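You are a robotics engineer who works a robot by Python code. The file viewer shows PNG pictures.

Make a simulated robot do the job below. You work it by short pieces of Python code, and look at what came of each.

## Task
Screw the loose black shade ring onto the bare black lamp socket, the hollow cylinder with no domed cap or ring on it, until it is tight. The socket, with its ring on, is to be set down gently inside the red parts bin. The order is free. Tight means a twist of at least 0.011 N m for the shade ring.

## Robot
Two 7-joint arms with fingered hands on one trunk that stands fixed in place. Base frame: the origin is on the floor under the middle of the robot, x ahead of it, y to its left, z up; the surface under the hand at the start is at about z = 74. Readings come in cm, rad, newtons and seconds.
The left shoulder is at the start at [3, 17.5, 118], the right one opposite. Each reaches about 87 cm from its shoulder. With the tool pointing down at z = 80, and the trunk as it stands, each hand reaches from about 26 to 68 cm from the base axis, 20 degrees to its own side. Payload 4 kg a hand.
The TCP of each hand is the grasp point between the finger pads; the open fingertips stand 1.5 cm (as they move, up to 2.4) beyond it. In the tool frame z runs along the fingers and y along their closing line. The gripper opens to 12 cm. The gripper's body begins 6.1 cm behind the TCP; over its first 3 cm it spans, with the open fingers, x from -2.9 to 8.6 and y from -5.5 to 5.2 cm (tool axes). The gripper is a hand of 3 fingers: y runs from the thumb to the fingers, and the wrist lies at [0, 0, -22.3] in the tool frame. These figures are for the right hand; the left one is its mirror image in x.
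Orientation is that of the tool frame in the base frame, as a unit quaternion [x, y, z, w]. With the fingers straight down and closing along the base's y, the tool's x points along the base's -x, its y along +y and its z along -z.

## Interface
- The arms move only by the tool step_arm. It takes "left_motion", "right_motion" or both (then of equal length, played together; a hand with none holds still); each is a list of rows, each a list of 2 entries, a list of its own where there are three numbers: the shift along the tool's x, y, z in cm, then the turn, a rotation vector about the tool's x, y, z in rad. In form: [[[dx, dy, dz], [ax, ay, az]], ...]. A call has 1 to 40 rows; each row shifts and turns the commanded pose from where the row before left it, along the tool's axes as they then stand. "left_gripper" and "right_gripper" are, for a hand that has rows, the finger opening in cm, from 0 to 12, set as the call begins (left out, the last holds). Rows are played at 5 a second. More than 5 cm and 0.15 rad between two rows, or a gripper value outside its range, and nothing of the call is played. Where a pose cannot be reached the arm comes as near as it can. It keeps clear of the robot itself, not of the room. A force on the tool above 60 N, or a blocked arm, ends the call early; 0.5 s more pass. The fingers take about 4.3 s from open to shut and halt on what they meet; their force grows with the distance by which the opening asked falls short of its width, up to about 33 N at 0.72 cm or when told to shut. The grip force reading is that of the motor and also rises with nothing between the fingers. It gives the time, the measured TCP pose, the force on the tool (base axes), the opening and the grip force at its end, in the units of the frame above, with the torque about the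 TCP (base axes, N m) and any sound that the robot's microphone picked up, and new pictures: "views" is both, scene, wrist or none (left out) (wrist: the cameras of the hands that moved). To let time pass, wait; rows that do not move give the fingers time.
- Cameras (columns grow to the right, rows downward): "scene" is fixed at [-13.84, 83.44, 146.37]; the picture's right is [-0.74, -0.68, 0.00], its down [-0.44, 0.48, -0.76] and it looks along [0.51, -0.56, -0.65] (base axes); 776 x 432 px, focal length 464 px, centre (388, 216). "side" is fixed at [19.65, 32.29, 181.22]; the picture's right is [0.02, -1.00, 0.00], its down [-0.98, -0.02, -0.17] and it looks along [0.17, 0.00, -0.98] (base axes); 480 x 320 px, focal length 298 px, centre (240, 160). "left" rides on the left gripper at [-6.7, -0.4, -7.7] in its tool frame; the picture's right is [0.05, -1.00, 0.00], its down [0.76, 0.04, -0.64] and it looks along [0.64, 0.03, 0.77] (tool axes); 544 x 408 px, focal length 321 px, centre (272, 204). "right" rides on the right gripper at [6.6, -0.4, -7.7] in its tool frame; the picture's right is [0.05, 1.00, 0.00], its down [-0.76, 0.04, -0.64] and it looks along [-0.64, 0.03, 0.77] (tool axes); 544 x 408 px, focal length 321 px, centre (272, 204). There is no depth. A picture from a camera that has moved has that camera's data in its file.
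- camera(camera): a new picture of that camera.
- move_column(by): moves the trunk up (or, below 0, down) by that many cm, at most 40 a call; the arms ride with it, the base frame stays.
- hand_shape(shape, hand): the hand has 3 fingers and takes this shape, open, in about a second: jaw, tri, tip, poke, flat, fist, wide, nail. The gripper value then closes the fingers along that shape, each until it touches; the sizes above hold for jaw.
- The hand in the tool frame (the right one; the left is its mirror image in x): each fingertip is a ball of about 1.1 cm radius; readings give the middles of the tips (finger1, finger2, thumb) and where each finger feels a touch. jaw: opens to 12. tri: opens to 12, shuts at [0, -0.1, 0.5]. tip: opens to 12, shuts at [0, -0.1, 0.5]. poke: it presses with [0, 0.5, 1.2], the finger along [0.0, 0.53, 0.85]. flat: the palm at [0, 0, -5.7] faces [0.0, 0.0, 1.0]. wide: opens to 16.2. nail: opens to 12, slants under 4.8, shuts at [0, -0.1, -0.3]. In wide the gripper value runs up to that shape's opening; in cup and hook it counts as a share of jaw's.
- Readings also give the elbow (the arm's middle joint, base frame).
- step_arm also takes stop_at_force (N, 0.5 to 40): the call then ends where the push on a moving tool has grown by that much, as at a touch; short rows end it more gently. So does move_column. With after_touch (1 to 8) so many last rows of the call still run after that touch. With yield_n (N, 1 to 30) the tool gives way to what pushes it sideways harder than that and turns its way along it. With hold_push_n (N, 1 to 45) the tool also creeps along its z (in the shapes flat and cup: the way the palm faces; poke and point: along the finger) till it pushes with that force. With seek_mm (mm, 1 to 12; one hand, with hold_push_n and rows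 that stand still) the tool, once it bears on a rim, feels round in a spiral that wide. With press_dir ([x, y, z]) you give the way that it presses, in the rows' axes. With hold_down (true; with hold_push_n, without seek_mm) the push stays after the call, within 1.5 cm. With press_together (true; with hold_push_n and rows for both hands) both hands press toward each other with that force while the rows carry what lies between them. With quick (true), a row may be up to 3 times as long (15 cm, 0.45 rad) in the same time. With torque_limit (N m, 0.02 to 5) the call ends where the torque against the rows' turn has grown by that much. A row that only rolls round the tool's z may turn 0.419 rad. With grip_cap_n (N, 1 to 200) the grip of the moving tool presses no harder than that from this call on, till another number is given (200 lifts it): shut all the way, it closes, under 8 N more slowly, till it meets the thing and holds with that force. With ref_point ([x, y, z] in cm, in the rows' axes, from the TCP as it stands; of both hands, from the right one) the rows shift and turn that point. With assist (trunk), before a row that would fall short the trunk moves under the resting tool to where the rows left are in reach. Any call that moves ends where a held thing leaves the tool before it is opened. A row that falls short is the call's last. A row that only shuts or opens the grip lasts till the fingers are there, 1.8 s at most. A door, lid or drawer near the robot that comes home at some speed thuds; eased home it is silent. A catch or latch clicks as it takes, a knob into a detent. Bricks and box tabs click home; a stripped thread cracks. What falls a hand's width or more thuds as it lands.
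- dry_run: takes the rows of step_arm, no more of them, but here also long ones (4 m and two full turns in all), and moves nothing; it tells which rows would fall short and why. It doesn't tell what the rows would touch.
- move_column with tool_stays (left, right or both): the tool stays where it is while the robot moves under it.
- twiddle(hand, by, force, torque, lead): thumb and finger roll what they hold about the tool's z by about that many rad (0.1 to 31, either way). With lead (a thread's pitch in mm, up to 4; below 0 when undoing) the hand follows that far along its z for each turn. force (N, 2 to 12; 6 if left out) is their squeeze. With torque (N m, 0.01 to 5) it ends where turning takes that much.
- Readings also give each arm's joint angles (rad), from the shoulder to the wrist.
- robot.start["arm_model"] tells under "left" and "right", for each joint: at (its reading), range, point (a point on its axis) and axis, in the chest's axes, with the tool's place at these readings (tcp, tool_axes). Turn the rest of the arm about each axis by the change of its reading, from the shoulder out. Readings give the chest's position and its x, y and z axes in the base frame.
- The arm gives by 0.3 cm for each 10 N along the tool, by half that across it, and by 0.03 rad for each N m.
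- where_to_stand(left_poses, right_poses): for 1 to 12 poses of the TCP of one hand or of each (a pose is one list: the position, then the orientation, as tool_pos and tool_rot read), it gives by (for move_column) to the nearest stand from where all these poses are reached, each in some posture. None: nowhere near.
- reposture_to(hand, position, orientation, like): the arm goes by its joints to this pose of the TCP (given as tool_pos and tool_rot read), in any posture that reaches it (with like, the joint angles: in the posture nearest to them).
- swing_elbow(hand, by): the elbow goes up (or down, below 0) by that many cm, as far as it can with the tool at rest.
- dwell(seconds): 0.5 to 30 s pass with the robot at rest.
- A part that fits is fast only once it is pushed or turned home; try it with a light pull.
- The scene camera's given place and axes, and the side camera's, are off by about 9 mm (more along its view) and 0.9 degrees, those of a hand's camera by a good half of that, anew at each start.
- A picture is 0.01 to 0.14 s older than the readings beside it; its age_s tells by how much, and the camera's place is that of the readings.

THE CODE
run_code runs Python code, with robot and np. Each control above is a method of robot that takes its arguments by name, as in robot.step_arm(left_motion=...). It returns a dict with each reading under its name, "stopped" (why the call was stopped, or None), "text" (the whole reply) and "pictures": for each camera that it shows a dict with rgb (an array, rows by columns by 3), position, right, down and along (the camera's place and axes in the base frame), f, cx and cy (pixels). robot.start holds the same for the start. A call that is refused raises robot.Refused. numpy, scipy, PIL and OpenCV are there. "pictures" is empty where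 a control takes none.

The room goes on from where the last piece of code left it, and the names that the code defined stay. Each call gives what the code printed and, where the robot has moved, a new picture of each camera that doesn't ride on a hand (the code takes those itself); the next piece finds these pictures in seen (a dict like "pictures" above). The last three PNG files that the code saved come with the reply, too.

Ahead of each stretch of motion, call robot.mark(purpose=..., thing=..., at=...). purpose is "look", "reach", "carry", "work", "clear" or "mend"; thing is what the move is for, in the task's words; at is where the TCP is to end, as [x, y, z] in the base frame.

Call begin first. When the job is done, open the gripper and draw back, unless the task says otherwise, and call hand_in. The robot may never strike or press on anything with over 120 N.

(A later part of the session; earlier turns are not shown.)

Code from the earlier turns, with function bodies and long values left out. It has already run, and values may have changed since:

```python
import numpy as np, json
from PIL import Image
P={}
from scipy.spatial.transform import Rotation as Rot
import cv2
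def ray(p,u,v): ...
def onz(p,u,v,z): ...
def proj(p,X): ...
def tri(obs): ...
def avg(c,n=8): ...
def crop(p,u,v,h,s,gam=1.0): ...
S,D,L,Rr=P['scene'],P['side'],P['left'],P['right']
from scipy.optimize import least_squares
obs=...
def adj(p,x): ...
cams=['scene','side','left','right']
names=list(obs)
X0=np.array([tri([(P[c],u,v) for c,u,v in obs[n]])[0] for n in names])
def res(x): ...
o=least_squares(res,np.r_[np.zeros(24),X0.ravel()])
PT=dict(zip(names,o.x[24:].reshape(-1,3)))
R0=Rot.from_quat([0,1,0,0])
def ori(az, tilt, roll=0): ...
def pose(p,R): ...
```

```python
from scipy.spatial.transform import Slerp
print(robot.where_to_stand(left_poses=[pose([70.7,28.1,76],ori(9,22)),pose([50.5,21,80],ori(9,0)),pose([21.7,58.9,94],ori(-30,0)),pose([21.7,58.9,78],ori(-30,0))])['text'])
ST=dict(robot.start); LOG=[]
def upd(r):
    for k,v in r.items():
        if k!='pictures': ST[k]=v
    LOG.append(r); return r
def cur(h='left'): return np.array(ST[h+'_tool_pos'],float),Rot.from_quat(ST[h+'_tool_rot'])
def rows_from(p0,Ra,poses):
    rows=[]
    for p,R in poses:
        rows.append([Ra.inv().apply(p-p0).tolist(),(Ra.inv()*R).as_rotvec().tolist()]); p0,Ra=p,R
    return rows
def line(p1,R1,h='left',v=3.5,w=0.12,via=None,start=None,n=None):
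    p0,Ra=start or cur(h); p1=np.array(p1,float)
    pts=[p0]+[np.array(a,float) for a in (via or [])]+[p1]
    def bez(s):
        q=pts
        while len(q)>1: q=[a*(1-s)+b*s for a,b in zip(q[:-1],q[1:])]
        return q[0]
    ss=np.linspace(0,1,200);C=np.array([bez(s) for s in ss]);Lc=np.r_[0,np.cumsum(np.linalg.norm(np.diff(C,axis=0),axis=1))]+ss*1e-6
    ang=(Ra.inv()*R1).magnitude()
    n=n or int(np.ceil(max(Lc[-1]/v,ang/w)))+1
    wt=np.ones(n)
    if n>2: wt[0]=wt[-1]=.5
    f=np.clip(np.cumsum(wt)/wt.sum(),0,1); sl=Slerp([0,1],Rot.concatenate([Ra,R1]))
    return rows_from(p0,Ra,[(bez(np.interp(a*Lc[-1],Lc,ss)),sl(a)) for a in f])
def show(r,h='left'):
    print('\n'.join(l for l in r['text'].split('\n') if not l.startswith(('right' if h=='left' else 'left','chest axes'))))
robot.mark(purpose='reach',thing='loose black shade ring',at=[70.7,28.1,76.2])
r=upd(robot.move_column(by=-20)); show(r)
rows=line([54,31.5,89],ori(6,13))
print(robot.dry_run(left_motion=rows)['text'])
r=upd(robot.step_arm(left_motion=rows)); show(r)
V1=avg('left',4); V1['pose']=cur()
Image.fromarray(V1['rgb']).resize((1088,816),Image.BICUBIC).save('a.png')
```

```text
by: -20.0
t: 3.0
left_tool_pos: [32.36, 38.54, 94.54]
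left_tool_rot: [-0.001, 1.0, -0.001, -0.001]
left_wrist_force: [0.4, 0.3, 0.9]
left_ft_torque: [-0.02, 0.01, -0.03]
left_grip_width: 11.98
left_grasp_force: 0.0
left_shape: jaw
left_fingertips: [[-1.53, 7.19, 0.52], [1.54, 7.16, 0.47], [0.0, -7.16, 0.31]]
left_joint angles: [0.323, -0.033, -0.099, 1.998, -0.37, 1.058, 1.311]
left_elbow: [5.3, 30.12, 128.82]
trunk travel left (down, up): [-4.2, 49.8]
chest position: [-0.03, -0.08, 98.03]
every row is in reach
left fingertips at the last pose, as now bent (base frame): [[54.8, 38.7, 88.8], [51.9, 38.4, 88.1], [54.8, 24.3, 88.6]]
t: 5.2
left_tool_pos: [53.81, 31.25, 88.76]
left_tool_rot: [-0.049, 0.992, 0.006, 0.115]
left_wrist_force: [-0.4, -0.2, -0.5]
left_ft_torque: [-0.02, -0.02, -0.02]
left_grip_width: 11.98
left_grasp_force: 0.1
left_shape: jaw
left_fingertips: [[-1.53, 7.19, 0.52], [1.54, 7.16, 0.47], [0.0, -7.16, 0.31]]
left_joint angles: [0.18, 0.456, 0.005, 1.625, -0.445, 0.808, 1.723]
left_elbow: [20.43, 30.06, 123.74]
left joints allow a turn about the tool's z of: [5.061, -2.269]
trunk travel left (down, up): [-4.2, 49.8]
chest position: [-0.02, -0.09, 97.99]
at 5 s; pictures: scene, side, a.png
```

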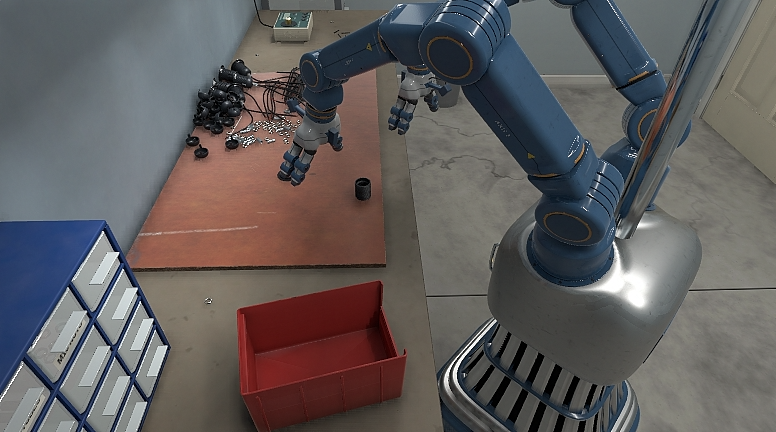

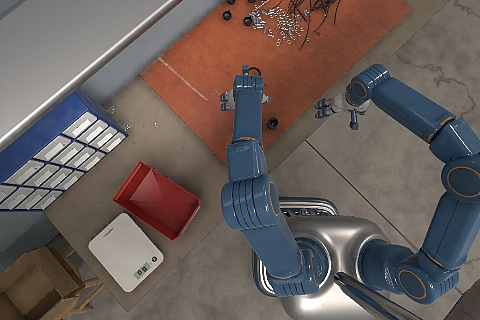

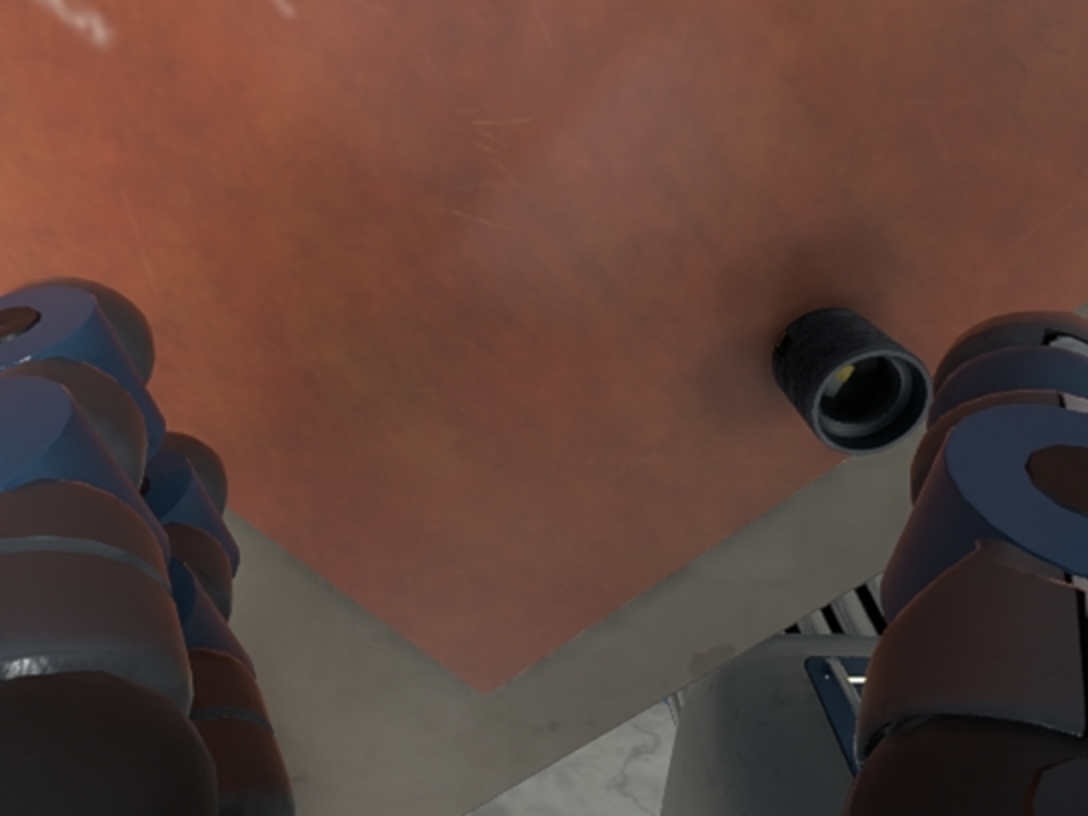

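```python
print({k:v for k,v in V1.items() if k!='rgb'})
p,R=cur(); print(p+R.apply([-6.7,-.4,-7.7]))
print(list(robot.camera(camera='left').keys()))
rows=line([69,27.8,81],ori(9,21))
print(robot.dry_run(left_motion=rows)['text'])
r=upd(robot.step_arm(left_motion=rows)); show(r)
V2=avg('left',4); V2['pose']=cur()
print({k:v for k,v in V2.items() if k!='rgb'})
Image.fromarray(V2['rgb']).resize((1088,816),Image.BICUBIC).save('a.png')
u,v=proj(V2,PT['ring']); print(u,v)
Image.fromarray(crop(V2,int(u),int(v),80,6,.55)).save('b.png')
Image.fromarray(crop(V1,426,190,50,10,.55)).save('c.png')
```

```text
{'position': array([58.52, 31.51, 97.94]), 'right': array([ 0.0468, -0.9988, -0.012 ]), 'down': array([-0.8904, -0.0471,  0.4527]), 'along': array([-0.4527, -0.0105, -0.8916]), 'f': 320.9, 'cx': 272.0, 'cy': 204.0, 'age_s': 0.03, 'pose': (array([53.81, 31.25, 88.76]), Rotation.from_matrix(array([[-9.68739435e-01, -9.86230227e-02,  2.27634372e-01],
                            [-9.58622663e-02,  9.95124664e-01,  2.31803514e-02],
                            [-2.28810694e-01,  6.34173764e-04, -9.73470731e-01]])))}
[58.58721876 31.31573861 97.78850261]
['stopped', 'text', 'taken', 'pictures']
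every row is in reach
left fingertips at the last pose, as now bent (base frame): [[69.6, 35.4, 81.2], [66.8, 34.9, 80.1], [70.4, 21.0, 80.9]]
t: 6.9
left_tool_pos: [69.23, 28.16, 81.0]
left_tool_rot: [-0.081, 0.981, 0.015, 0.178]
left_wrist_force: [-0.3, -0.5, 0.0]
left_ft_torque: [-0.01, -0.02, 0.0]
left_grip_width: 11.98
left_grasp_force: 0.0
left_shape: jaw
left_fingertips: [[-1.53, 7.19, 0.52], [1.54, 7.16, 0.47], [0.0, -7.16, 0.31]]
left_joint angles: [0.108, 0.96, -0.038, 1.033, -0.443, 0.775, 1.81]
left_elbow: [32.07, 26.02, 112.1]
left joints allow a turn about the tool's z of: [5.061, -1.745]
trunk travel left (down, up): [-4.2, 49.8]
chest position: [-0.01, -0.08, 97.99]
{'position': array([72.61, 28.32, 90.4 ]), 'right': array([ 0.1139, -0.9933, -0.0187]), 'down': array([-0.9355, -0.1136,  0.3346]), 'along': array([-0.3345, -0.0207, -0.9421]), 'f': 320.9, 'cx': 272.0, 'cy': 204.0, 'age_s': 0.042, 'pose': (array([69.23, 28.16, 81.  ]), Rotation.from_matrix(array([[-9.23573510e-01, -1.64125612e-01,  3.46518044e-01],
                            [-1.53454479e-01,  9.86439269e-01,  5.82176212e-02],
                            [-3.51374008e-01,  5.93506796e-04, -9.36234989e-01]])))}
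277.2109541957151 133.4765378723174
at 7 s; pictures: scene, side, a.png, b.png, c.png
```

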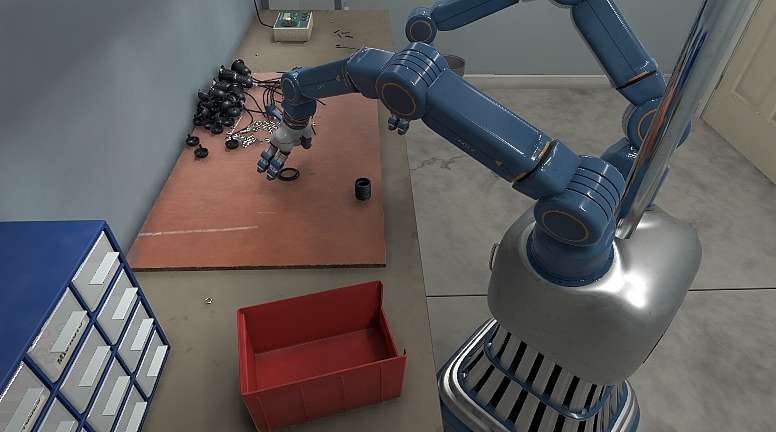

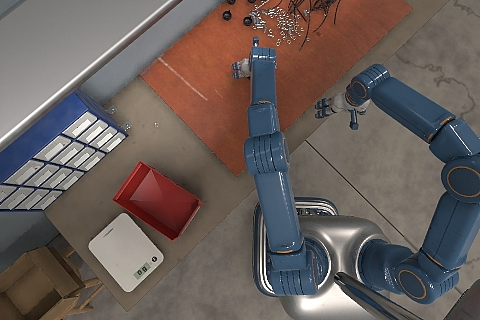

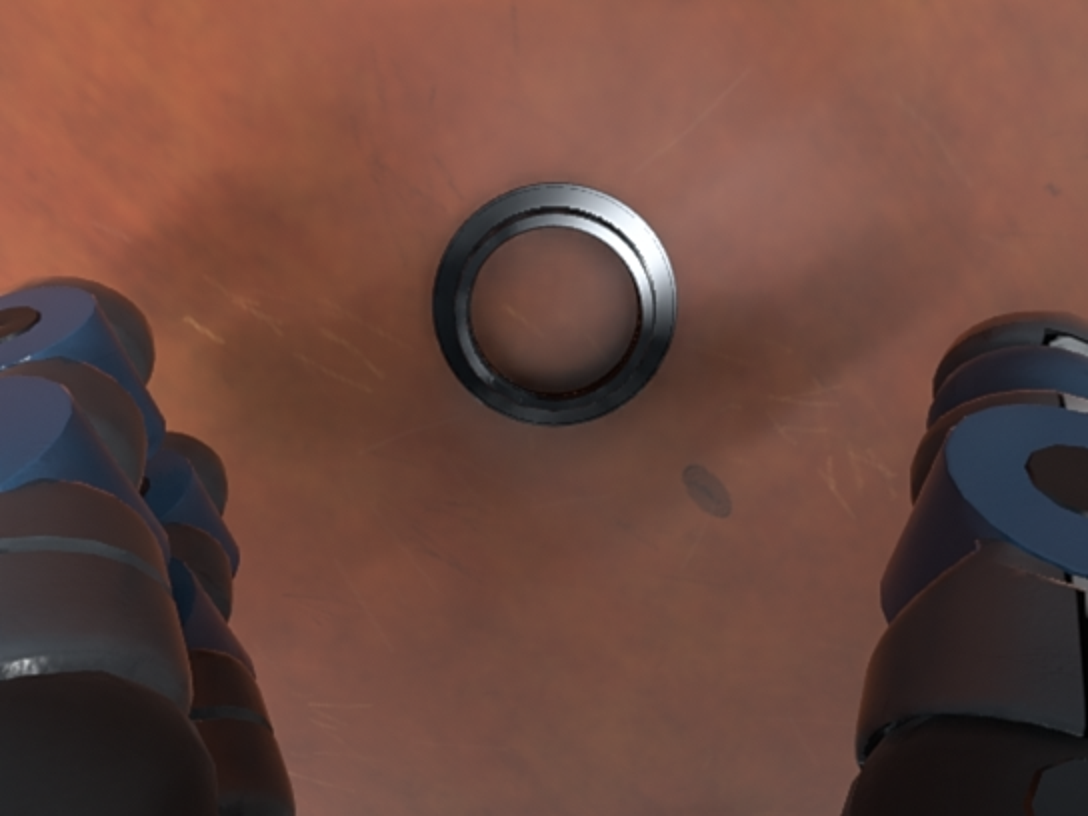

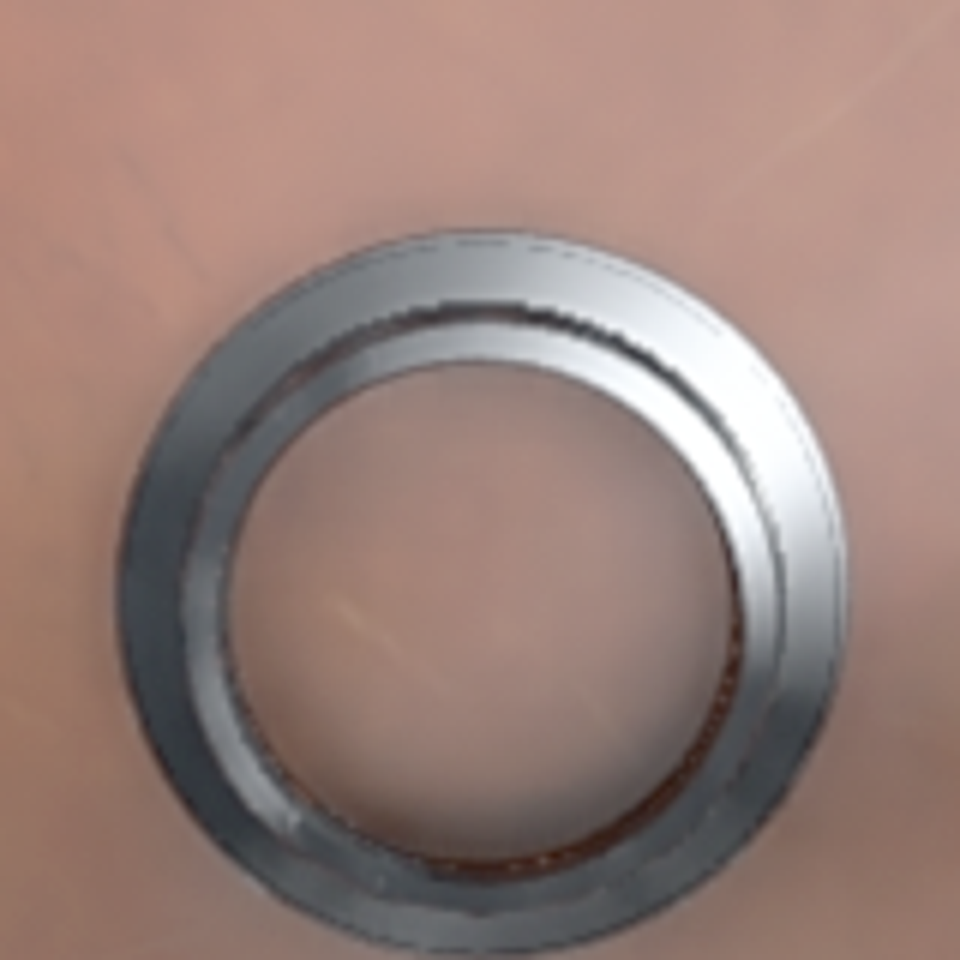

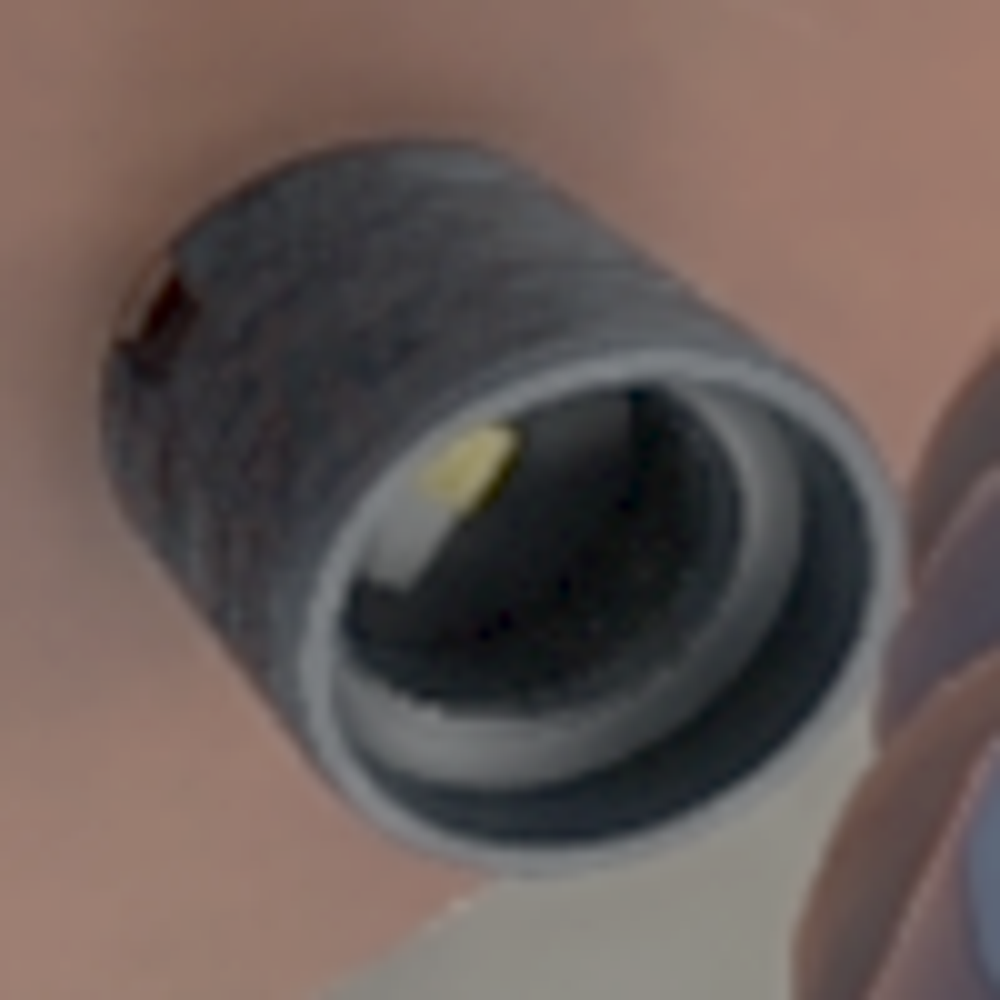

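```python
def camR(p): 
    return Rot.from_matrix(np.array([p['right'],p['down'],p['along']]).T)
Rs=Rot.from_quat(robot.start['left_tool_rot']); ps=np.array(robot.start['left_tool_pos'])
MR=Rs.inv()*camR(P['left']); Mp=Rs.inv().apply(P['left']['position']-ps)
print(Mp,MR.as_matrix().T.round(3))
def tcp_of(p):
    R=camR(p)*MR.inv(); return p['position']-R.apply(Mp),R
def cur(h='left'):
    if h=='left': return tcp_of(robot.camera(camera='left')['pictures']['left'])
    return np.array(ST[h+'_tool_pos'],float),Rot.from_quat(ST[h+'_tool_rot'])
for V in (V1,V2): print(tcp_of(V)[0],tcp_of(V)[1].as_quat())
# joint fit with one mount error for the left camera
def adjL(p,x):
    q=dict(p);C=camR(p);C2=(C*Rot.from_rotvec(x[3:])).as_matrix();q['position']=p['position']+C.apply(x[:3])
    q['right'],q['down'],q['along']=C2.T; return q
P['V1']=V1;P['V2']=V2
obs['ring']+=[('V2',277.5,152.0)]
obs['spot']+=[('V2',353.5,245.2)]
obs['stop']+=[('V1',376+60.2,140+61.0)]
obs['bc']+=[('V1',242.7,347.5)]
def getQ(x):
    Q={c:adj(P[c],x[6*i:6*i+6]) for i,c in enumerate(cams)}
    for c in P:
        if c=='left' or c[0]=='V': Q[c]=adjL(P[c],x[12:18])
    return Q
def res(x):
    Q=getQ(x);X=x[24:].reshape(-1,3);r=[];T=dict(zip(names,X))
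    for n,Xn in zip(names,X):
        for c,u,v in obs[n]: r+=list((proj(Q[c],Xn)-[u,v])/(0.7 if n in('spot','bc') else 1.0))
    for i,c in enumerate(cams):
        s=1 if i<2 else .55
        r+=list(x[6*i:6*i+3]/(.55*s))+list(x[6*i+3:6*i+6]/(.009*s))
    r+=[(T['spot'][2]-T['bc'][2])/.03,(T['bc2'][2]-T['bc'][2])/.03]
    return np.array(r)
o=least_squares(res,o.x)
print(o.cost,o.x[:24].reshape(4,6).round(3))
PT=dict(zip(names,o.x[24:].reshape(-1,3))); Q=getQ(o.x); XL=o.x[12:18]
for n in names: print(n,PT[n].round(2))
q=Q['V2'];zb=PT['spot'][2]
def c2(x,y): return 197+x/6,53+y/6
for nm,a,b,h in [('flange',(115,600),(850,590),.2),('collar',(183,612),(785,608),.7),('inner',(220,615),(747,612),.7)]:
    A,B=onz(q,*c2(*a),zb+h),onz(q,*c2(*b),zb+h); print(nm,np.linalg.norm(A-B),(A+B)/2)
for nm,y in [('flange bottom',229),('flange top edge',240),('collar base',302),('collar top',322),('inner top',360),('far inner bottom',858),('far inner top',882),('far collar',912),('far flange',957)]:
    print(nm,[onz(q,*c2(483,y),zb+h)[0].round(2) for h in (0,.2,.4,.6,.8)])
```

```text
[-6.70381855 -0.40881645 -7.702635  ] [[ 0.055 -0.998  0.003]
 [ 0.766  0.04  -0.642]
 [ 0.641  0.038  0.767]]
[53.70765532 31.40811442 88.92502035] [ 0.0496065  -0.99232727 -0.00385779 -0.11318522]
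[68.99511014 28.10035878 80.8436812 ] [ 0.08115253 -0.98087639 -0.01280205 -0.17644229]
10.097371366843861 [[ 0.18  -0.753 -0.484 -0.005  0.015  0.003]
 [-0.434 -0.104  0.15  -0.002  0.009  0.002]
 [ 0.132 -0.214  0.038 -0.    -0.002  0.006]
 [-0.173  0.316  0.107  0.004  0.001  0.002]]
ring [70.13 27.96 75.62]
stop [50.17 20.96 79.7 ]
spot [65.81 23.53 75.47]
bc [30.95 33.51 75.47]
A [33.94 64.54 86.57]
B [21.87 44.77 86.44]
C [ 9.36 52.5  86.29]
D [21.66 72.22 86.4 ]
Dfloor [21.82 70.97 75.2 ]
Afloor [33.04 64.45 74.71]
bc2 [ 99.47 -34.88  75.47]
flange 5.600082016626045 [70.13844418 27.96385907 75.67179854]
collar 4.441064061074823 [70.12141276 27.94400683 76.17179854]
inner 3.8901752493424926 [70.09538478 27.94292357 76.17179854]
flange bottom [np.float64(72.75), np.float64(72.75), np.float64(72.76), np.float64(72.76), np.float64(72.76)]
flange top edge [np.float64(72.68), np.float64(72.68), np.float64(72.68), np.float64(72.68), np.float64(72.69)]
collar base [np.float64(72.25), np.float64(72.26), np.float64(72.27), np.float64(72.27), np.float64(72.28)]
collar top [np.float64(72.11), np.float64(72.12), np.float64(72.13), np.float64(72.14), np.float64(72.15)]
inner top [np.float64(71.84), np.float64(71.86), np.float64(71.87), np.float64(71.88), np.float64(71.89)]
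far inner bottom [np.float64(67.98), np.float64(68.05), np.float64(68.11), np.float64(68.18), np.float64(68.24)]
far inner top [np.float64(67.78), np.float64(67.84), np.float64(67.91), np.float64(67.98), np.float64(68.05)]
far collar [np.float64(67.52), np.float64(67.59), np.float64(67.66), np.float64(67.73), np.float64(67.8)]
far flange [np.float64(67.13), np.float64(67.2), np.float64(67.28), np.float64(67.36), np.float64(67.43)]
at 7 s; pictures: none, as the robot has not moved
```

```python
for t in (8,10,12,14,16,18,20):
    print(t,robot.dry_run(left_motion=line([70.1,27.95,76.2],ori(9,t),v=1.5))['text'][:420])
```

```text
8 every row is in reach
left fingertips at the last pose, as now bent (base frame): [[70.8, 35.2, 76.3], [67.8, 34.8, 75.8], [71.5, 20.9, 76.2]]
10 every row is in reach
left fingertips at the last pose, as now bent (base frame): [[70.8, 35.2, 76.3], [67.9, 34.8, 75.8], [71.5, 20.9, 76.2]]
12 every row is in reach
left fingertips at the last pose, as now bent (base frame): [[70.8, 35.2, 76.4], [67.9, 34.8, 75.7], [71.5, 20.9, 76.2]]
14 every row is in reach
left fingertips at the last pose, as now bent (base frame): [[70.8, 35.2, 76.4], [67.9, 34.8, 75.7], [71.5, 20.9, 76.2]]
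16 every row is in reach
left fingertips at the last pose, as now bent (base frame): [[70.8, 35.2, 76.5], [67.9, 34.8, 75.6], [71.5, 20.9, 76.2]]
18 every row is in reach
left fingertips at the last pose, as now bent (base frame): [[70.8, 35.2, 76.6], [68.0, 34.8, 75.6], [71.5, 20.9, 76.2]]
20 every row is in reach
left fingertips at the last pose, as now bent (base frame): [[70.8, 35.2, 76.6], [68.0, 34.8, 75.6], [71.5, 20.9, 76.2]]
at 7 s; pictures: scene, side
```

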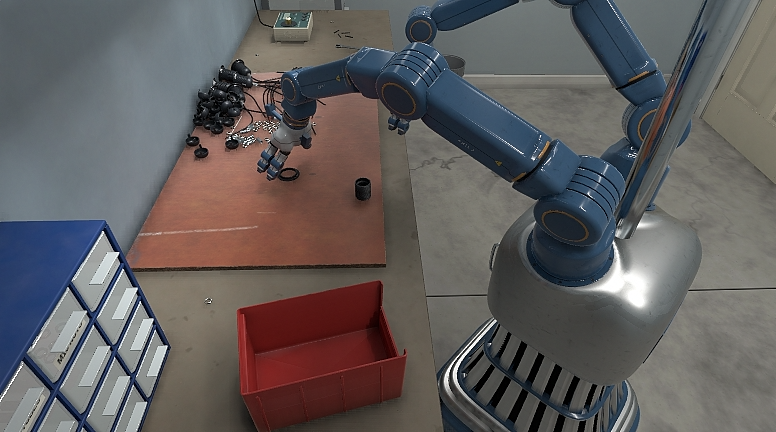

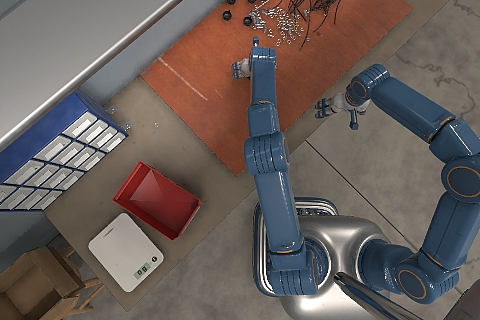

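```python
for t in (0,2,4,6):
    print(t,robot.dry_run(left_motion=line([70.1,27.95,76.2],ori(9,t),v=1.5))['text'][:520])
AM=robot.start['arm_model']
def fk(qj,h='left'):
    m=AM[h];R=Rot.identity();t=np.zeros(3);pts=[]
    for i in range(7):
        a=np.array(m['axis'][i]);pt=np.array(m['point'][i]);Ri=Rot.from_rotvec(a/np.linalg.norm(a)*(qj[i]-m['at'][i]))
        pts.append(R.apply(pt)+t)
        t=R.apply(pt-Ri.apply(pt))+t;R=R*Ri
    return R.apply(m['tcp'])+t,R*Rot.from_matrix(np.array(m['tool_axes']).T),pts
qj=np.array(ST['left_joint angles'])
print(fk(qj)[0]+ST['chest position'])
for e in (0.035,.2,.3,.4,.5,.6,.7,.8,1.0):
    qq=qj.copy();qq[3]=e;pts=fk(qq)[2];print(e,np.linalg.norm(pts[5]-pts[1]))
for t in (0,4,8,10,12,14):
    w=np.array([70.1,27.95,76.2])+ori(9,t).apply([0,0,-22.3]);print(t,np.linalg.norm(w-(np.array(ST['chest position'])+[2.96,17.49,0])))
```

```text
0 left hand would fall short: row 4, 5 (row 4: the arm is stretched; short by 1.2 cm and 0.087 rad; no clear posture reaches the last pose from here; it does with the tool turned by [0.087, -0.524, 0.0] rad about the base axes; with assist the robot looks for a place from which the rows are in reach)
left fingertips at the last pose, as now bent (base frame): [[70.7, 35.2, 76.0], [67.7, 34.8, 76.0], [71.4, 20.9, 76.2]]
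2 left hand would fall short: row 4, 5 (row 4: the arm is stretched; short by 1.0 cm and 0.07 rad; no clear posture reaches the last pose from here; it does with the tool turned by [0.087, -0.524, 0.0] rad about the base axes; with assist the robot looks for a place from which the rows are in reach)
left fingertips at the last pose, as now bent (base frame): [[70.7, 35.2, 76.1], [67.8, 34.8, 76.0], [71.4, 20.9, 76.2]]
4 left hand would fall short: row 4, 5 (row 4: the arm is stretched; short by 0.6 cm and 0.035 rad; no clear posture reaches the last pose from here; it does with the tool turned by [0.419, -0.314, 0.035] rad about the base axes; with assist the robot looks for a place from which the rows are in reach)
left fingertips at the last pose, as now bent (base frame): [[70.7, 35.2, 76.2], [67.8, 34.8, 75.9], [71.4, 20.9, 76.2]]
6 left hand would fall short: row 5 (row 5: the arm is stretched; short by 0.6 cm and 0.035 rad; no clear posture reaches the last pose from here; it does with the tool turned by [0.419, -0.314, 0.035] rad about the base axes; with assist the robot looks for a place from which the rows are in reach)
left fingertips at the last pose, as now bent (base frame): [[70.7, 35.2, 76.2], [67.8, 34.8, 75.9], [71.4, 20.9, 76.2]]
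[69.04297206 27.98976991 81.09761775]
0.035 64.11377128692249
0.2 64.39751084431425
0.3 64.35661251491933
0.4 64.15510900877152
0.5 63.79350637360732
0.6 63.272712799994345
0.7 62.594036475110954
0.8 61.75918250089848
1.0 59.629721703242396
0 67.97407005616185
4 66.41815213437499
8 64.86926139203112
10 64.1000350501591
12 63.3357349517818
14 62.57748976099307
at 7 s; pictures: scene, side
```

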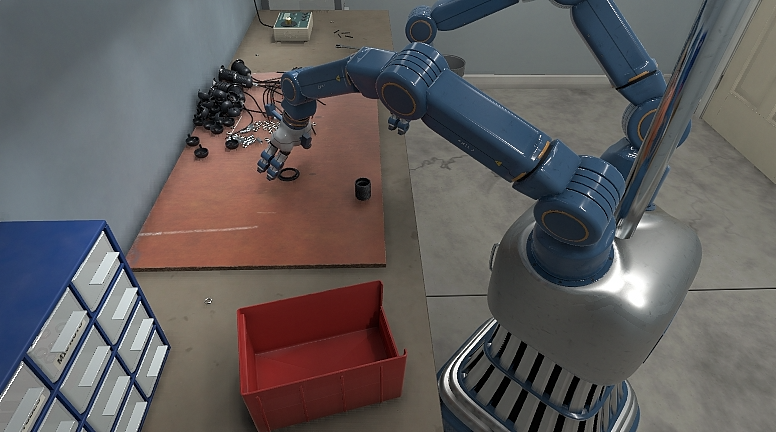

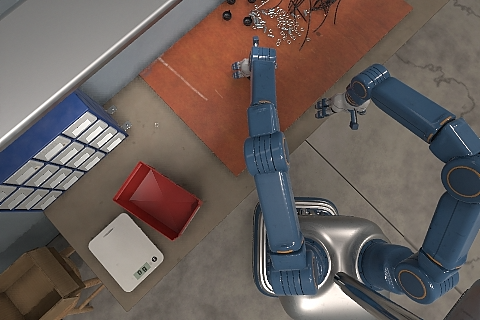

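```python
robot.mark(purpose='reach',thing='loose black shade ring',at=[70.0,27.95,76.3])
r=upd(robot.hand_shape(shape='nail',hand='left')); show(r)
r=upd(robot.step_arm(left_motion=line([69.9,27.95,78.6],ori(9,13),n=10),left_gripper=5.8)); show(r)
def look(name=None,n=4):
    V=avg('left',n); V['pose']=tcp_of(V); V['tips']=np.array(ST['left_fingertips'])
    print('settled',V['pose'][0].round(2),'z axis',V['pose'][1].apply([0,0,1]).round(3),'y axis',V['pose'][1].apply([0,1,0]).round(3))
    if name: Image.fromarray((255*(V['rgb']/255.)**.65).astype(np.uint8)).resize((1360,1020),Image.BICUBIC).save(name)
    return V
V3=look('a.png')
```

```text
t: 7.8
left_tool_pos: [69.25, 28.19, 81.04]
left_tool_rot: [-0.08, 0.98, 0.016, 0.181]
left_wrist_force: [0.0, -0.7, -0.7]
left_ft_torque: [-0.04, -0.01, 0.04]
left_grip_width: 11.98
left_grasp_force: 0.0
left_shape: nail
left_fingertips: [[-1.53, 7.19, 0.52], [1.54, 7.16, 0.47], [0.0, -7.16, 0.31]]
left_joint angles: [0.105, 0.958, -0.042, 1.038, -0.447, 0.77, 1.813]
left_elbow: [32.07, 26.02, 112.1]
trunk travel left (down, up): [-4.2, 49.8]
chest position: [-0.01, -0.08, 97.98]
t: 10.1
left_tool_pos: [70.09, 27.87, 78.82]
left_tool_rot: [-0.078, 0.99, 0.009, 0.117]
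left_wrist_force: [1.0, -0.6, -0.4]
left_ft_torque: [0.01, 0.01, -0.03]
left_grip_width: 5.71
left_grasp_force: 0.0
left_shape: nail
left_fingertips: [[-1.53, 3.9, -0.03], [1.46, 3.85, -0.02], [-0.01, -4.01, -0.26]]
left_joint angles: [0.129, 1.159, -0.002, 0.668, -0.393, 1.054, 1.709]
left_elbow: [34.71, 25.01, 105.93]
left joints allow a turn about the tool's z of: [4.887, -1.396]
trunk travel left (down, up): [-4.2, 49.8]
chest position: [-0.01, -0.08, 97.99]
settled [70.03 27.82 78.81] z axis [ 0.225  0.032 -0.974] y axis [-0.154  0.988 -0.003]
at 10 s; pictures: scene, side, a.png
```

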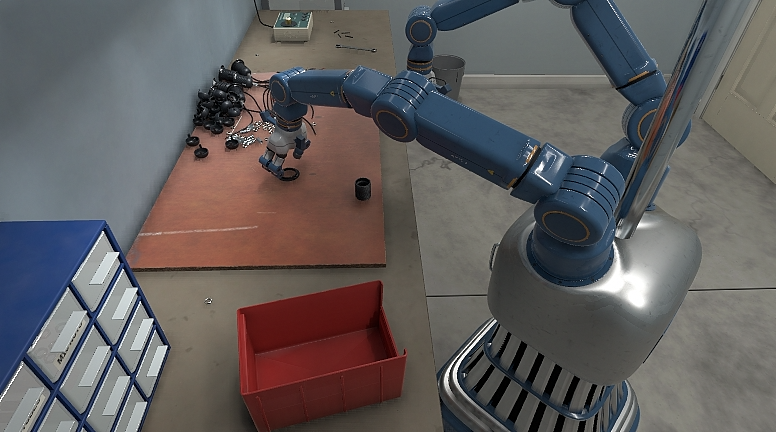

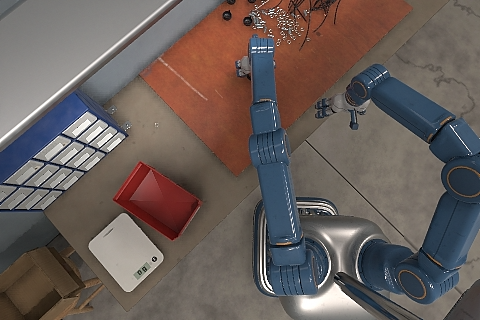

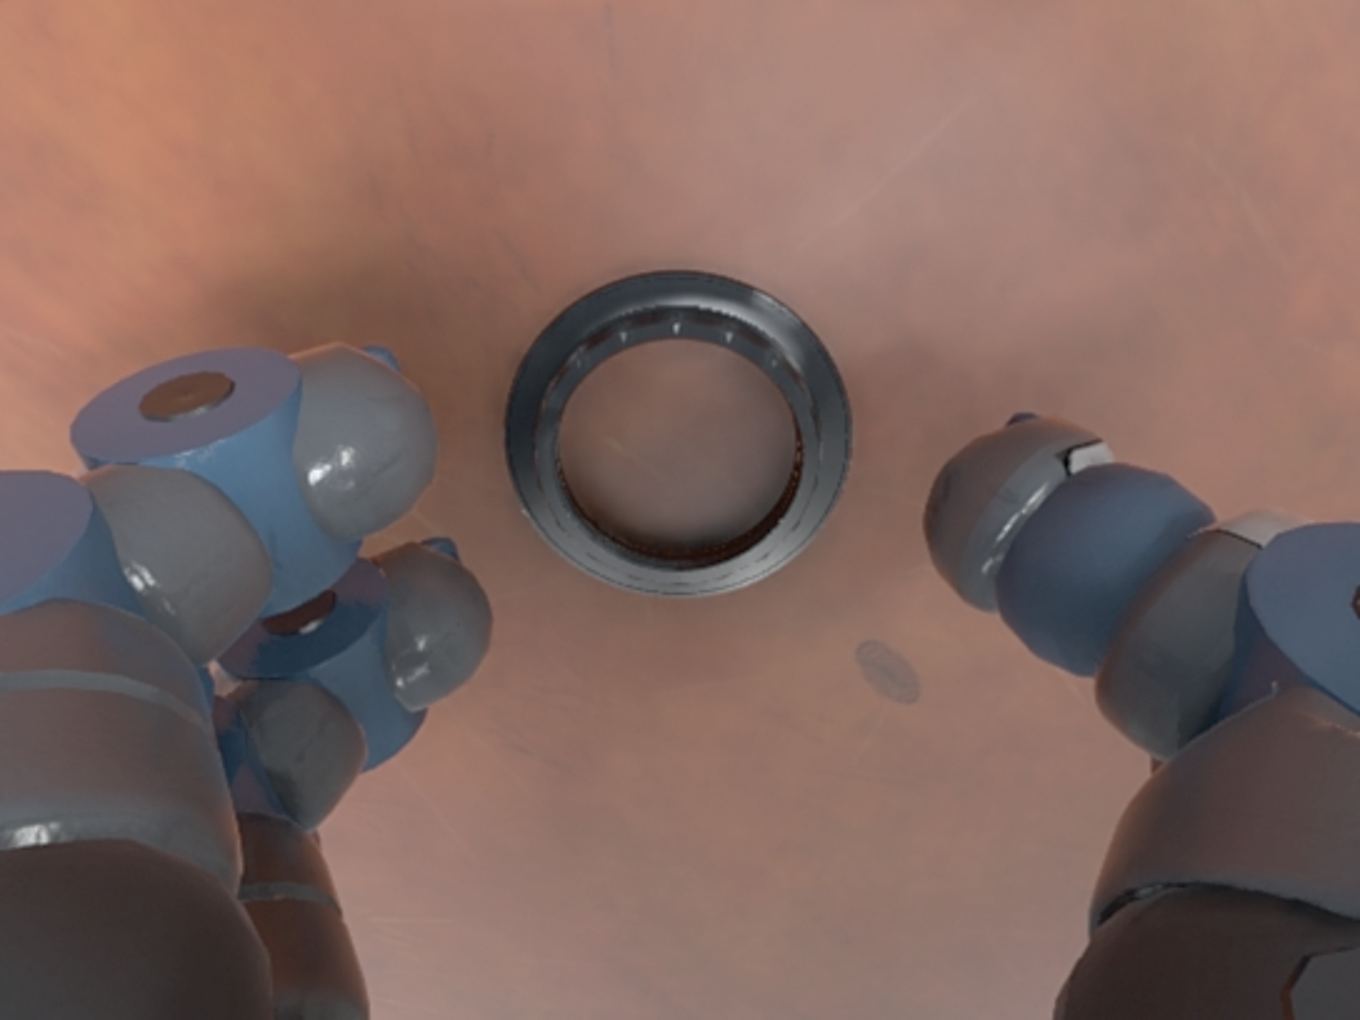

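```python
P['V3']=V3
obs['ring']+=[('V3',678.5/2.5,436/2.5)]
obs['spot']+=[('V3',887.5/2.5,672/2.5)]
def toolcam(x=None):
    c={'position':Mp.copy(),'f':320.9,'cx':272.,'cy':204.}
    c['right'],c['down'],c['along']=MR.as_matrix().T
    return adjL(c,XL if x is None else x)
tc=toolcam()
def onx(c,u,v,x):
    o_,d=ray(c,u,v);return o_+d*(x-o_[0])/d[0]
for nm,(u,v),x in [('f1',(385,350),-1.53),('f2',(450,541),1.46),('th',(1013,416),0)]:
    print(nm,[onx(tc,u/2.5,v/2.5,x+dx).round(2) for dx in (0,-.3,-.5)])
im=np.array(Image.fromarray((255*(V3['rgb']/255.)**.65).astype(np.uint8)).resize((1632,1224),Image.BICUBIC))
def sphere_outline(c,X,rad):
    d=X-c['position'];L_=np.linalg.norm(d);d/=L_;a=np.cross(d,[0,1,.1]);a/=np.linalg.norm(a);b=np.cross(d,a)
    rr=rad*np.sqrt(1-(rad/L_)**2);C=X-d*rad**2/L_;t=np.linspace(0,2*np.pi,60)[:,None]
    return proj(c,C+rr*(a*np.cos(t)+b*np.sin(t)))
for X in V3['tips']:
    cv2.polylines(im,[(sphere_outline(tc,X,1.1)*3).astype(np.int32)],True,(0,255,0),1)
    cv2.polylines(im,[(sphere_outline(toolcam(np.zeros(6)),X,1.1)*3).astype(np.int32)],True,(255,255,0),1)
Image.fromarray(im[250:950,200:1450]).save('a.png')
Image.fromarray(np.hstack([crop(V3,150,155,30,8,.6),crop(V3,175,230,30,8,.6),crop(V3,405,180,30,8,.6)])).save('b.png')
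S2=avg('scene',6)
Image.fromarray(crop(S2,287,155,40,12,.6)).save('c.png')
```

```text
f1 [array([-1.53,  3.99,  2.65]), array([-1.83,  3.73,  2.07]), array([-2.03,  3.56,  1.69])]
f2 [array([1.46, 3.62, 1.89]), array([1.16, 3.47, 1.54]), array([0.96, 3.37, 1.32])]
th [array([ 0.  , -5.05,  2.46]), array([-0.3 , -4.85,  2.02]), array([-0.5 , -4.72,  1.73])]
at 10 s; pictures: a.png, b.png, c.png
```

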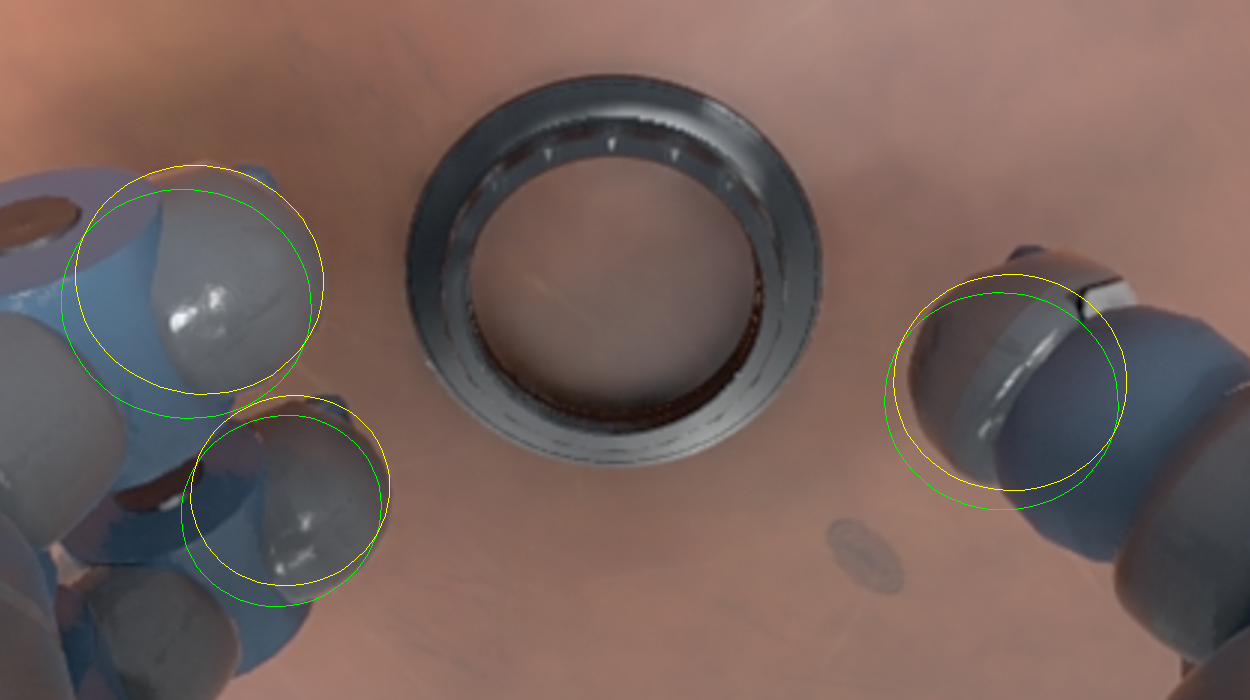

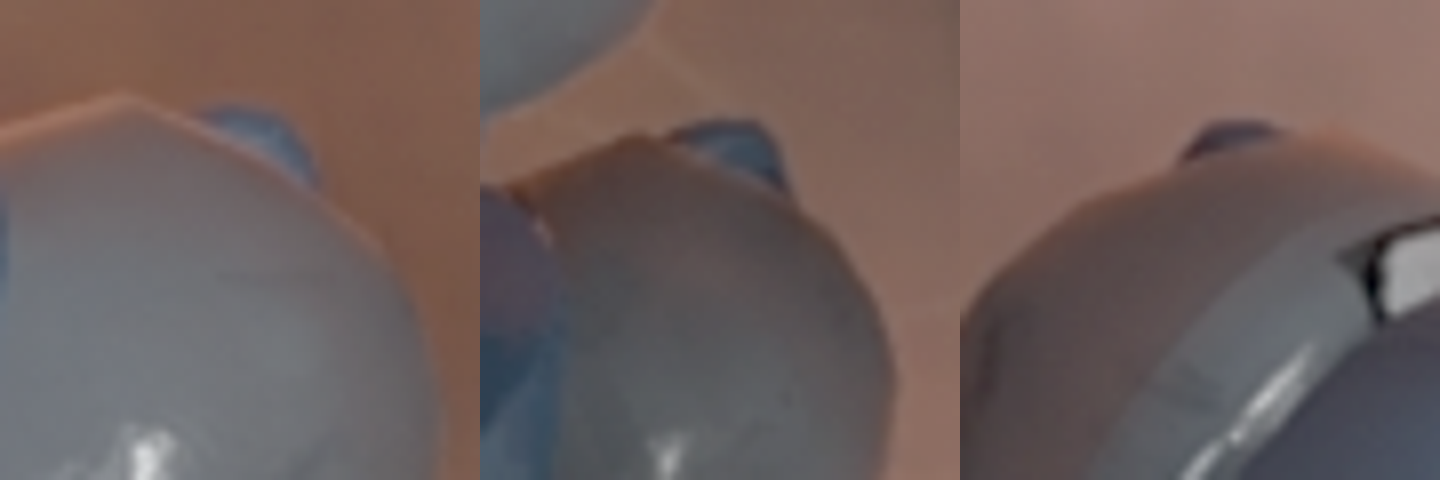

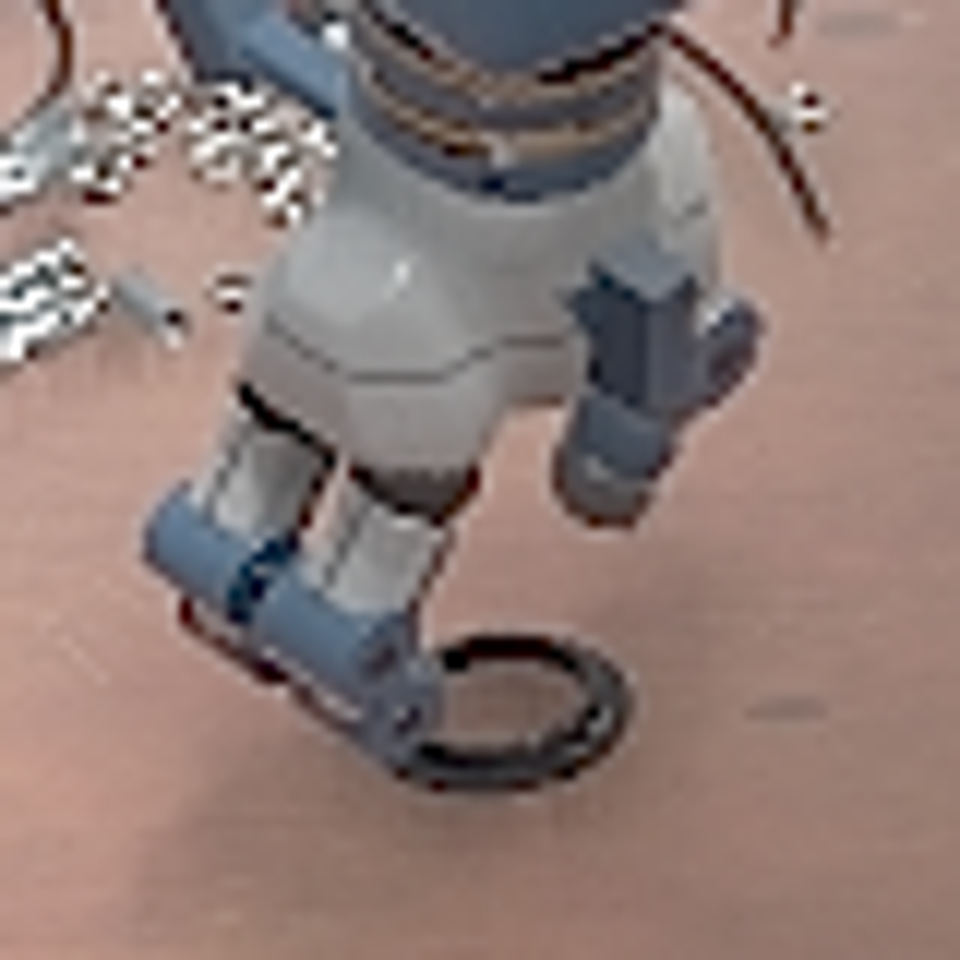

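```python
for V,uv in ((V2,(277.5,152)),(V3,(678.5/2.5,436/2.5))): print([onz(V,*uv,z).round(2) for z in (75.2,75.5)])
def cur(h='left'):
    p,R=np.array(ST[h+'_tool_pos'],float),Rot.from_quat(ST[h+'_tool_rot'])
    if h=='left':
        p2,R2=tcp_of(robot.camera(camera='left')['pictures']['left'])
        return (p+p2)/2,Rot.concatenate([R,R2]).mean()
    return p,R
Rh=ori(9,17); ringc=np.array([70.15,28.05,75.25])
nail2=np.array([1.7,3.6,1.2])
pt=ringc+[-0.3,-0.05,0]-Rh.apply(nail2); print(pt)
rows=line(pt+[0,0,0.9],Rh,via=[pt+[0,0,1.9]],n=9)
dn=Rh.inv().apply([0,0,-1.])
rows+=[[(dn*d).tolist(),[0,0,0]] for d in [.25,.2]+[.12]*8]
print(robot.dry_run(left_motion=rows)['text'])
robot.mark(purpose='reach',thing='loose black shade ring',at=pt.round(1).tolist())
r=upd(robot.step_arm(left_motion=rows,stop_at_force=2.5)); show(r)
V4=look('a.png')
```

```text
[array([69.85, 28.03, 75.2 ]), array([69.9 , 28.03, 75.5 ])]
[array([69.83, 27.86, 75.2 ]), array([69.95, 27.87, 75.5 ])]
[71.67234032 24.6437559  76.89459761]
every row is in reach
left fingertips at the last pose, as now bent (base frame): [[72.4, 28.7, 76.9], [69.6, 28.3, 76.0], [72.2, 20.7, 76.7]]
t: 14.1
left_tool_pos: [71.8, 24.69, 76.94]
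left_tool_rot: [-0.077, 0.986, 0.013, 0.145]
left_wrist_force: [-0.6, 0.4, 1.6]
left_ft_torque: [0.09, 0.05, 0.03]
left_grip_width: 5.73
left_grasp_force: 0.1
left_shape: nail
left_fingertips: [[-1.53, 3.9, -0.03], [1.46, 3.85, -0.02], [-0.01, -4.01, -0.26]]
left_touch: [-, [2.07, 3.5, 1.17], -]
left_joint angles: [0.082, 1.204, -0.026, 0.682, -0.407, 0.953, 1.777]
left_elbow: [35.53, 23.1, 105.05]
left joints allow a turn about the tool's z of: [4.887, -1.396]
trunk travel left (down, up): [-4.1, 49.9]
chest position: [-0.03, -0.08, 97.99]
stopped in row 17 (left hand): the force on the tool changed by as much as was asked; the commanded pose now lies on the row's line, as far along as the tool got
settled [71.6  24.8  76.91] z axis [ 0.284  0.043 -0.958] y axis [-0.157  0.988 -0.003]
at 14 s; pictures: scene, side, a.png
```

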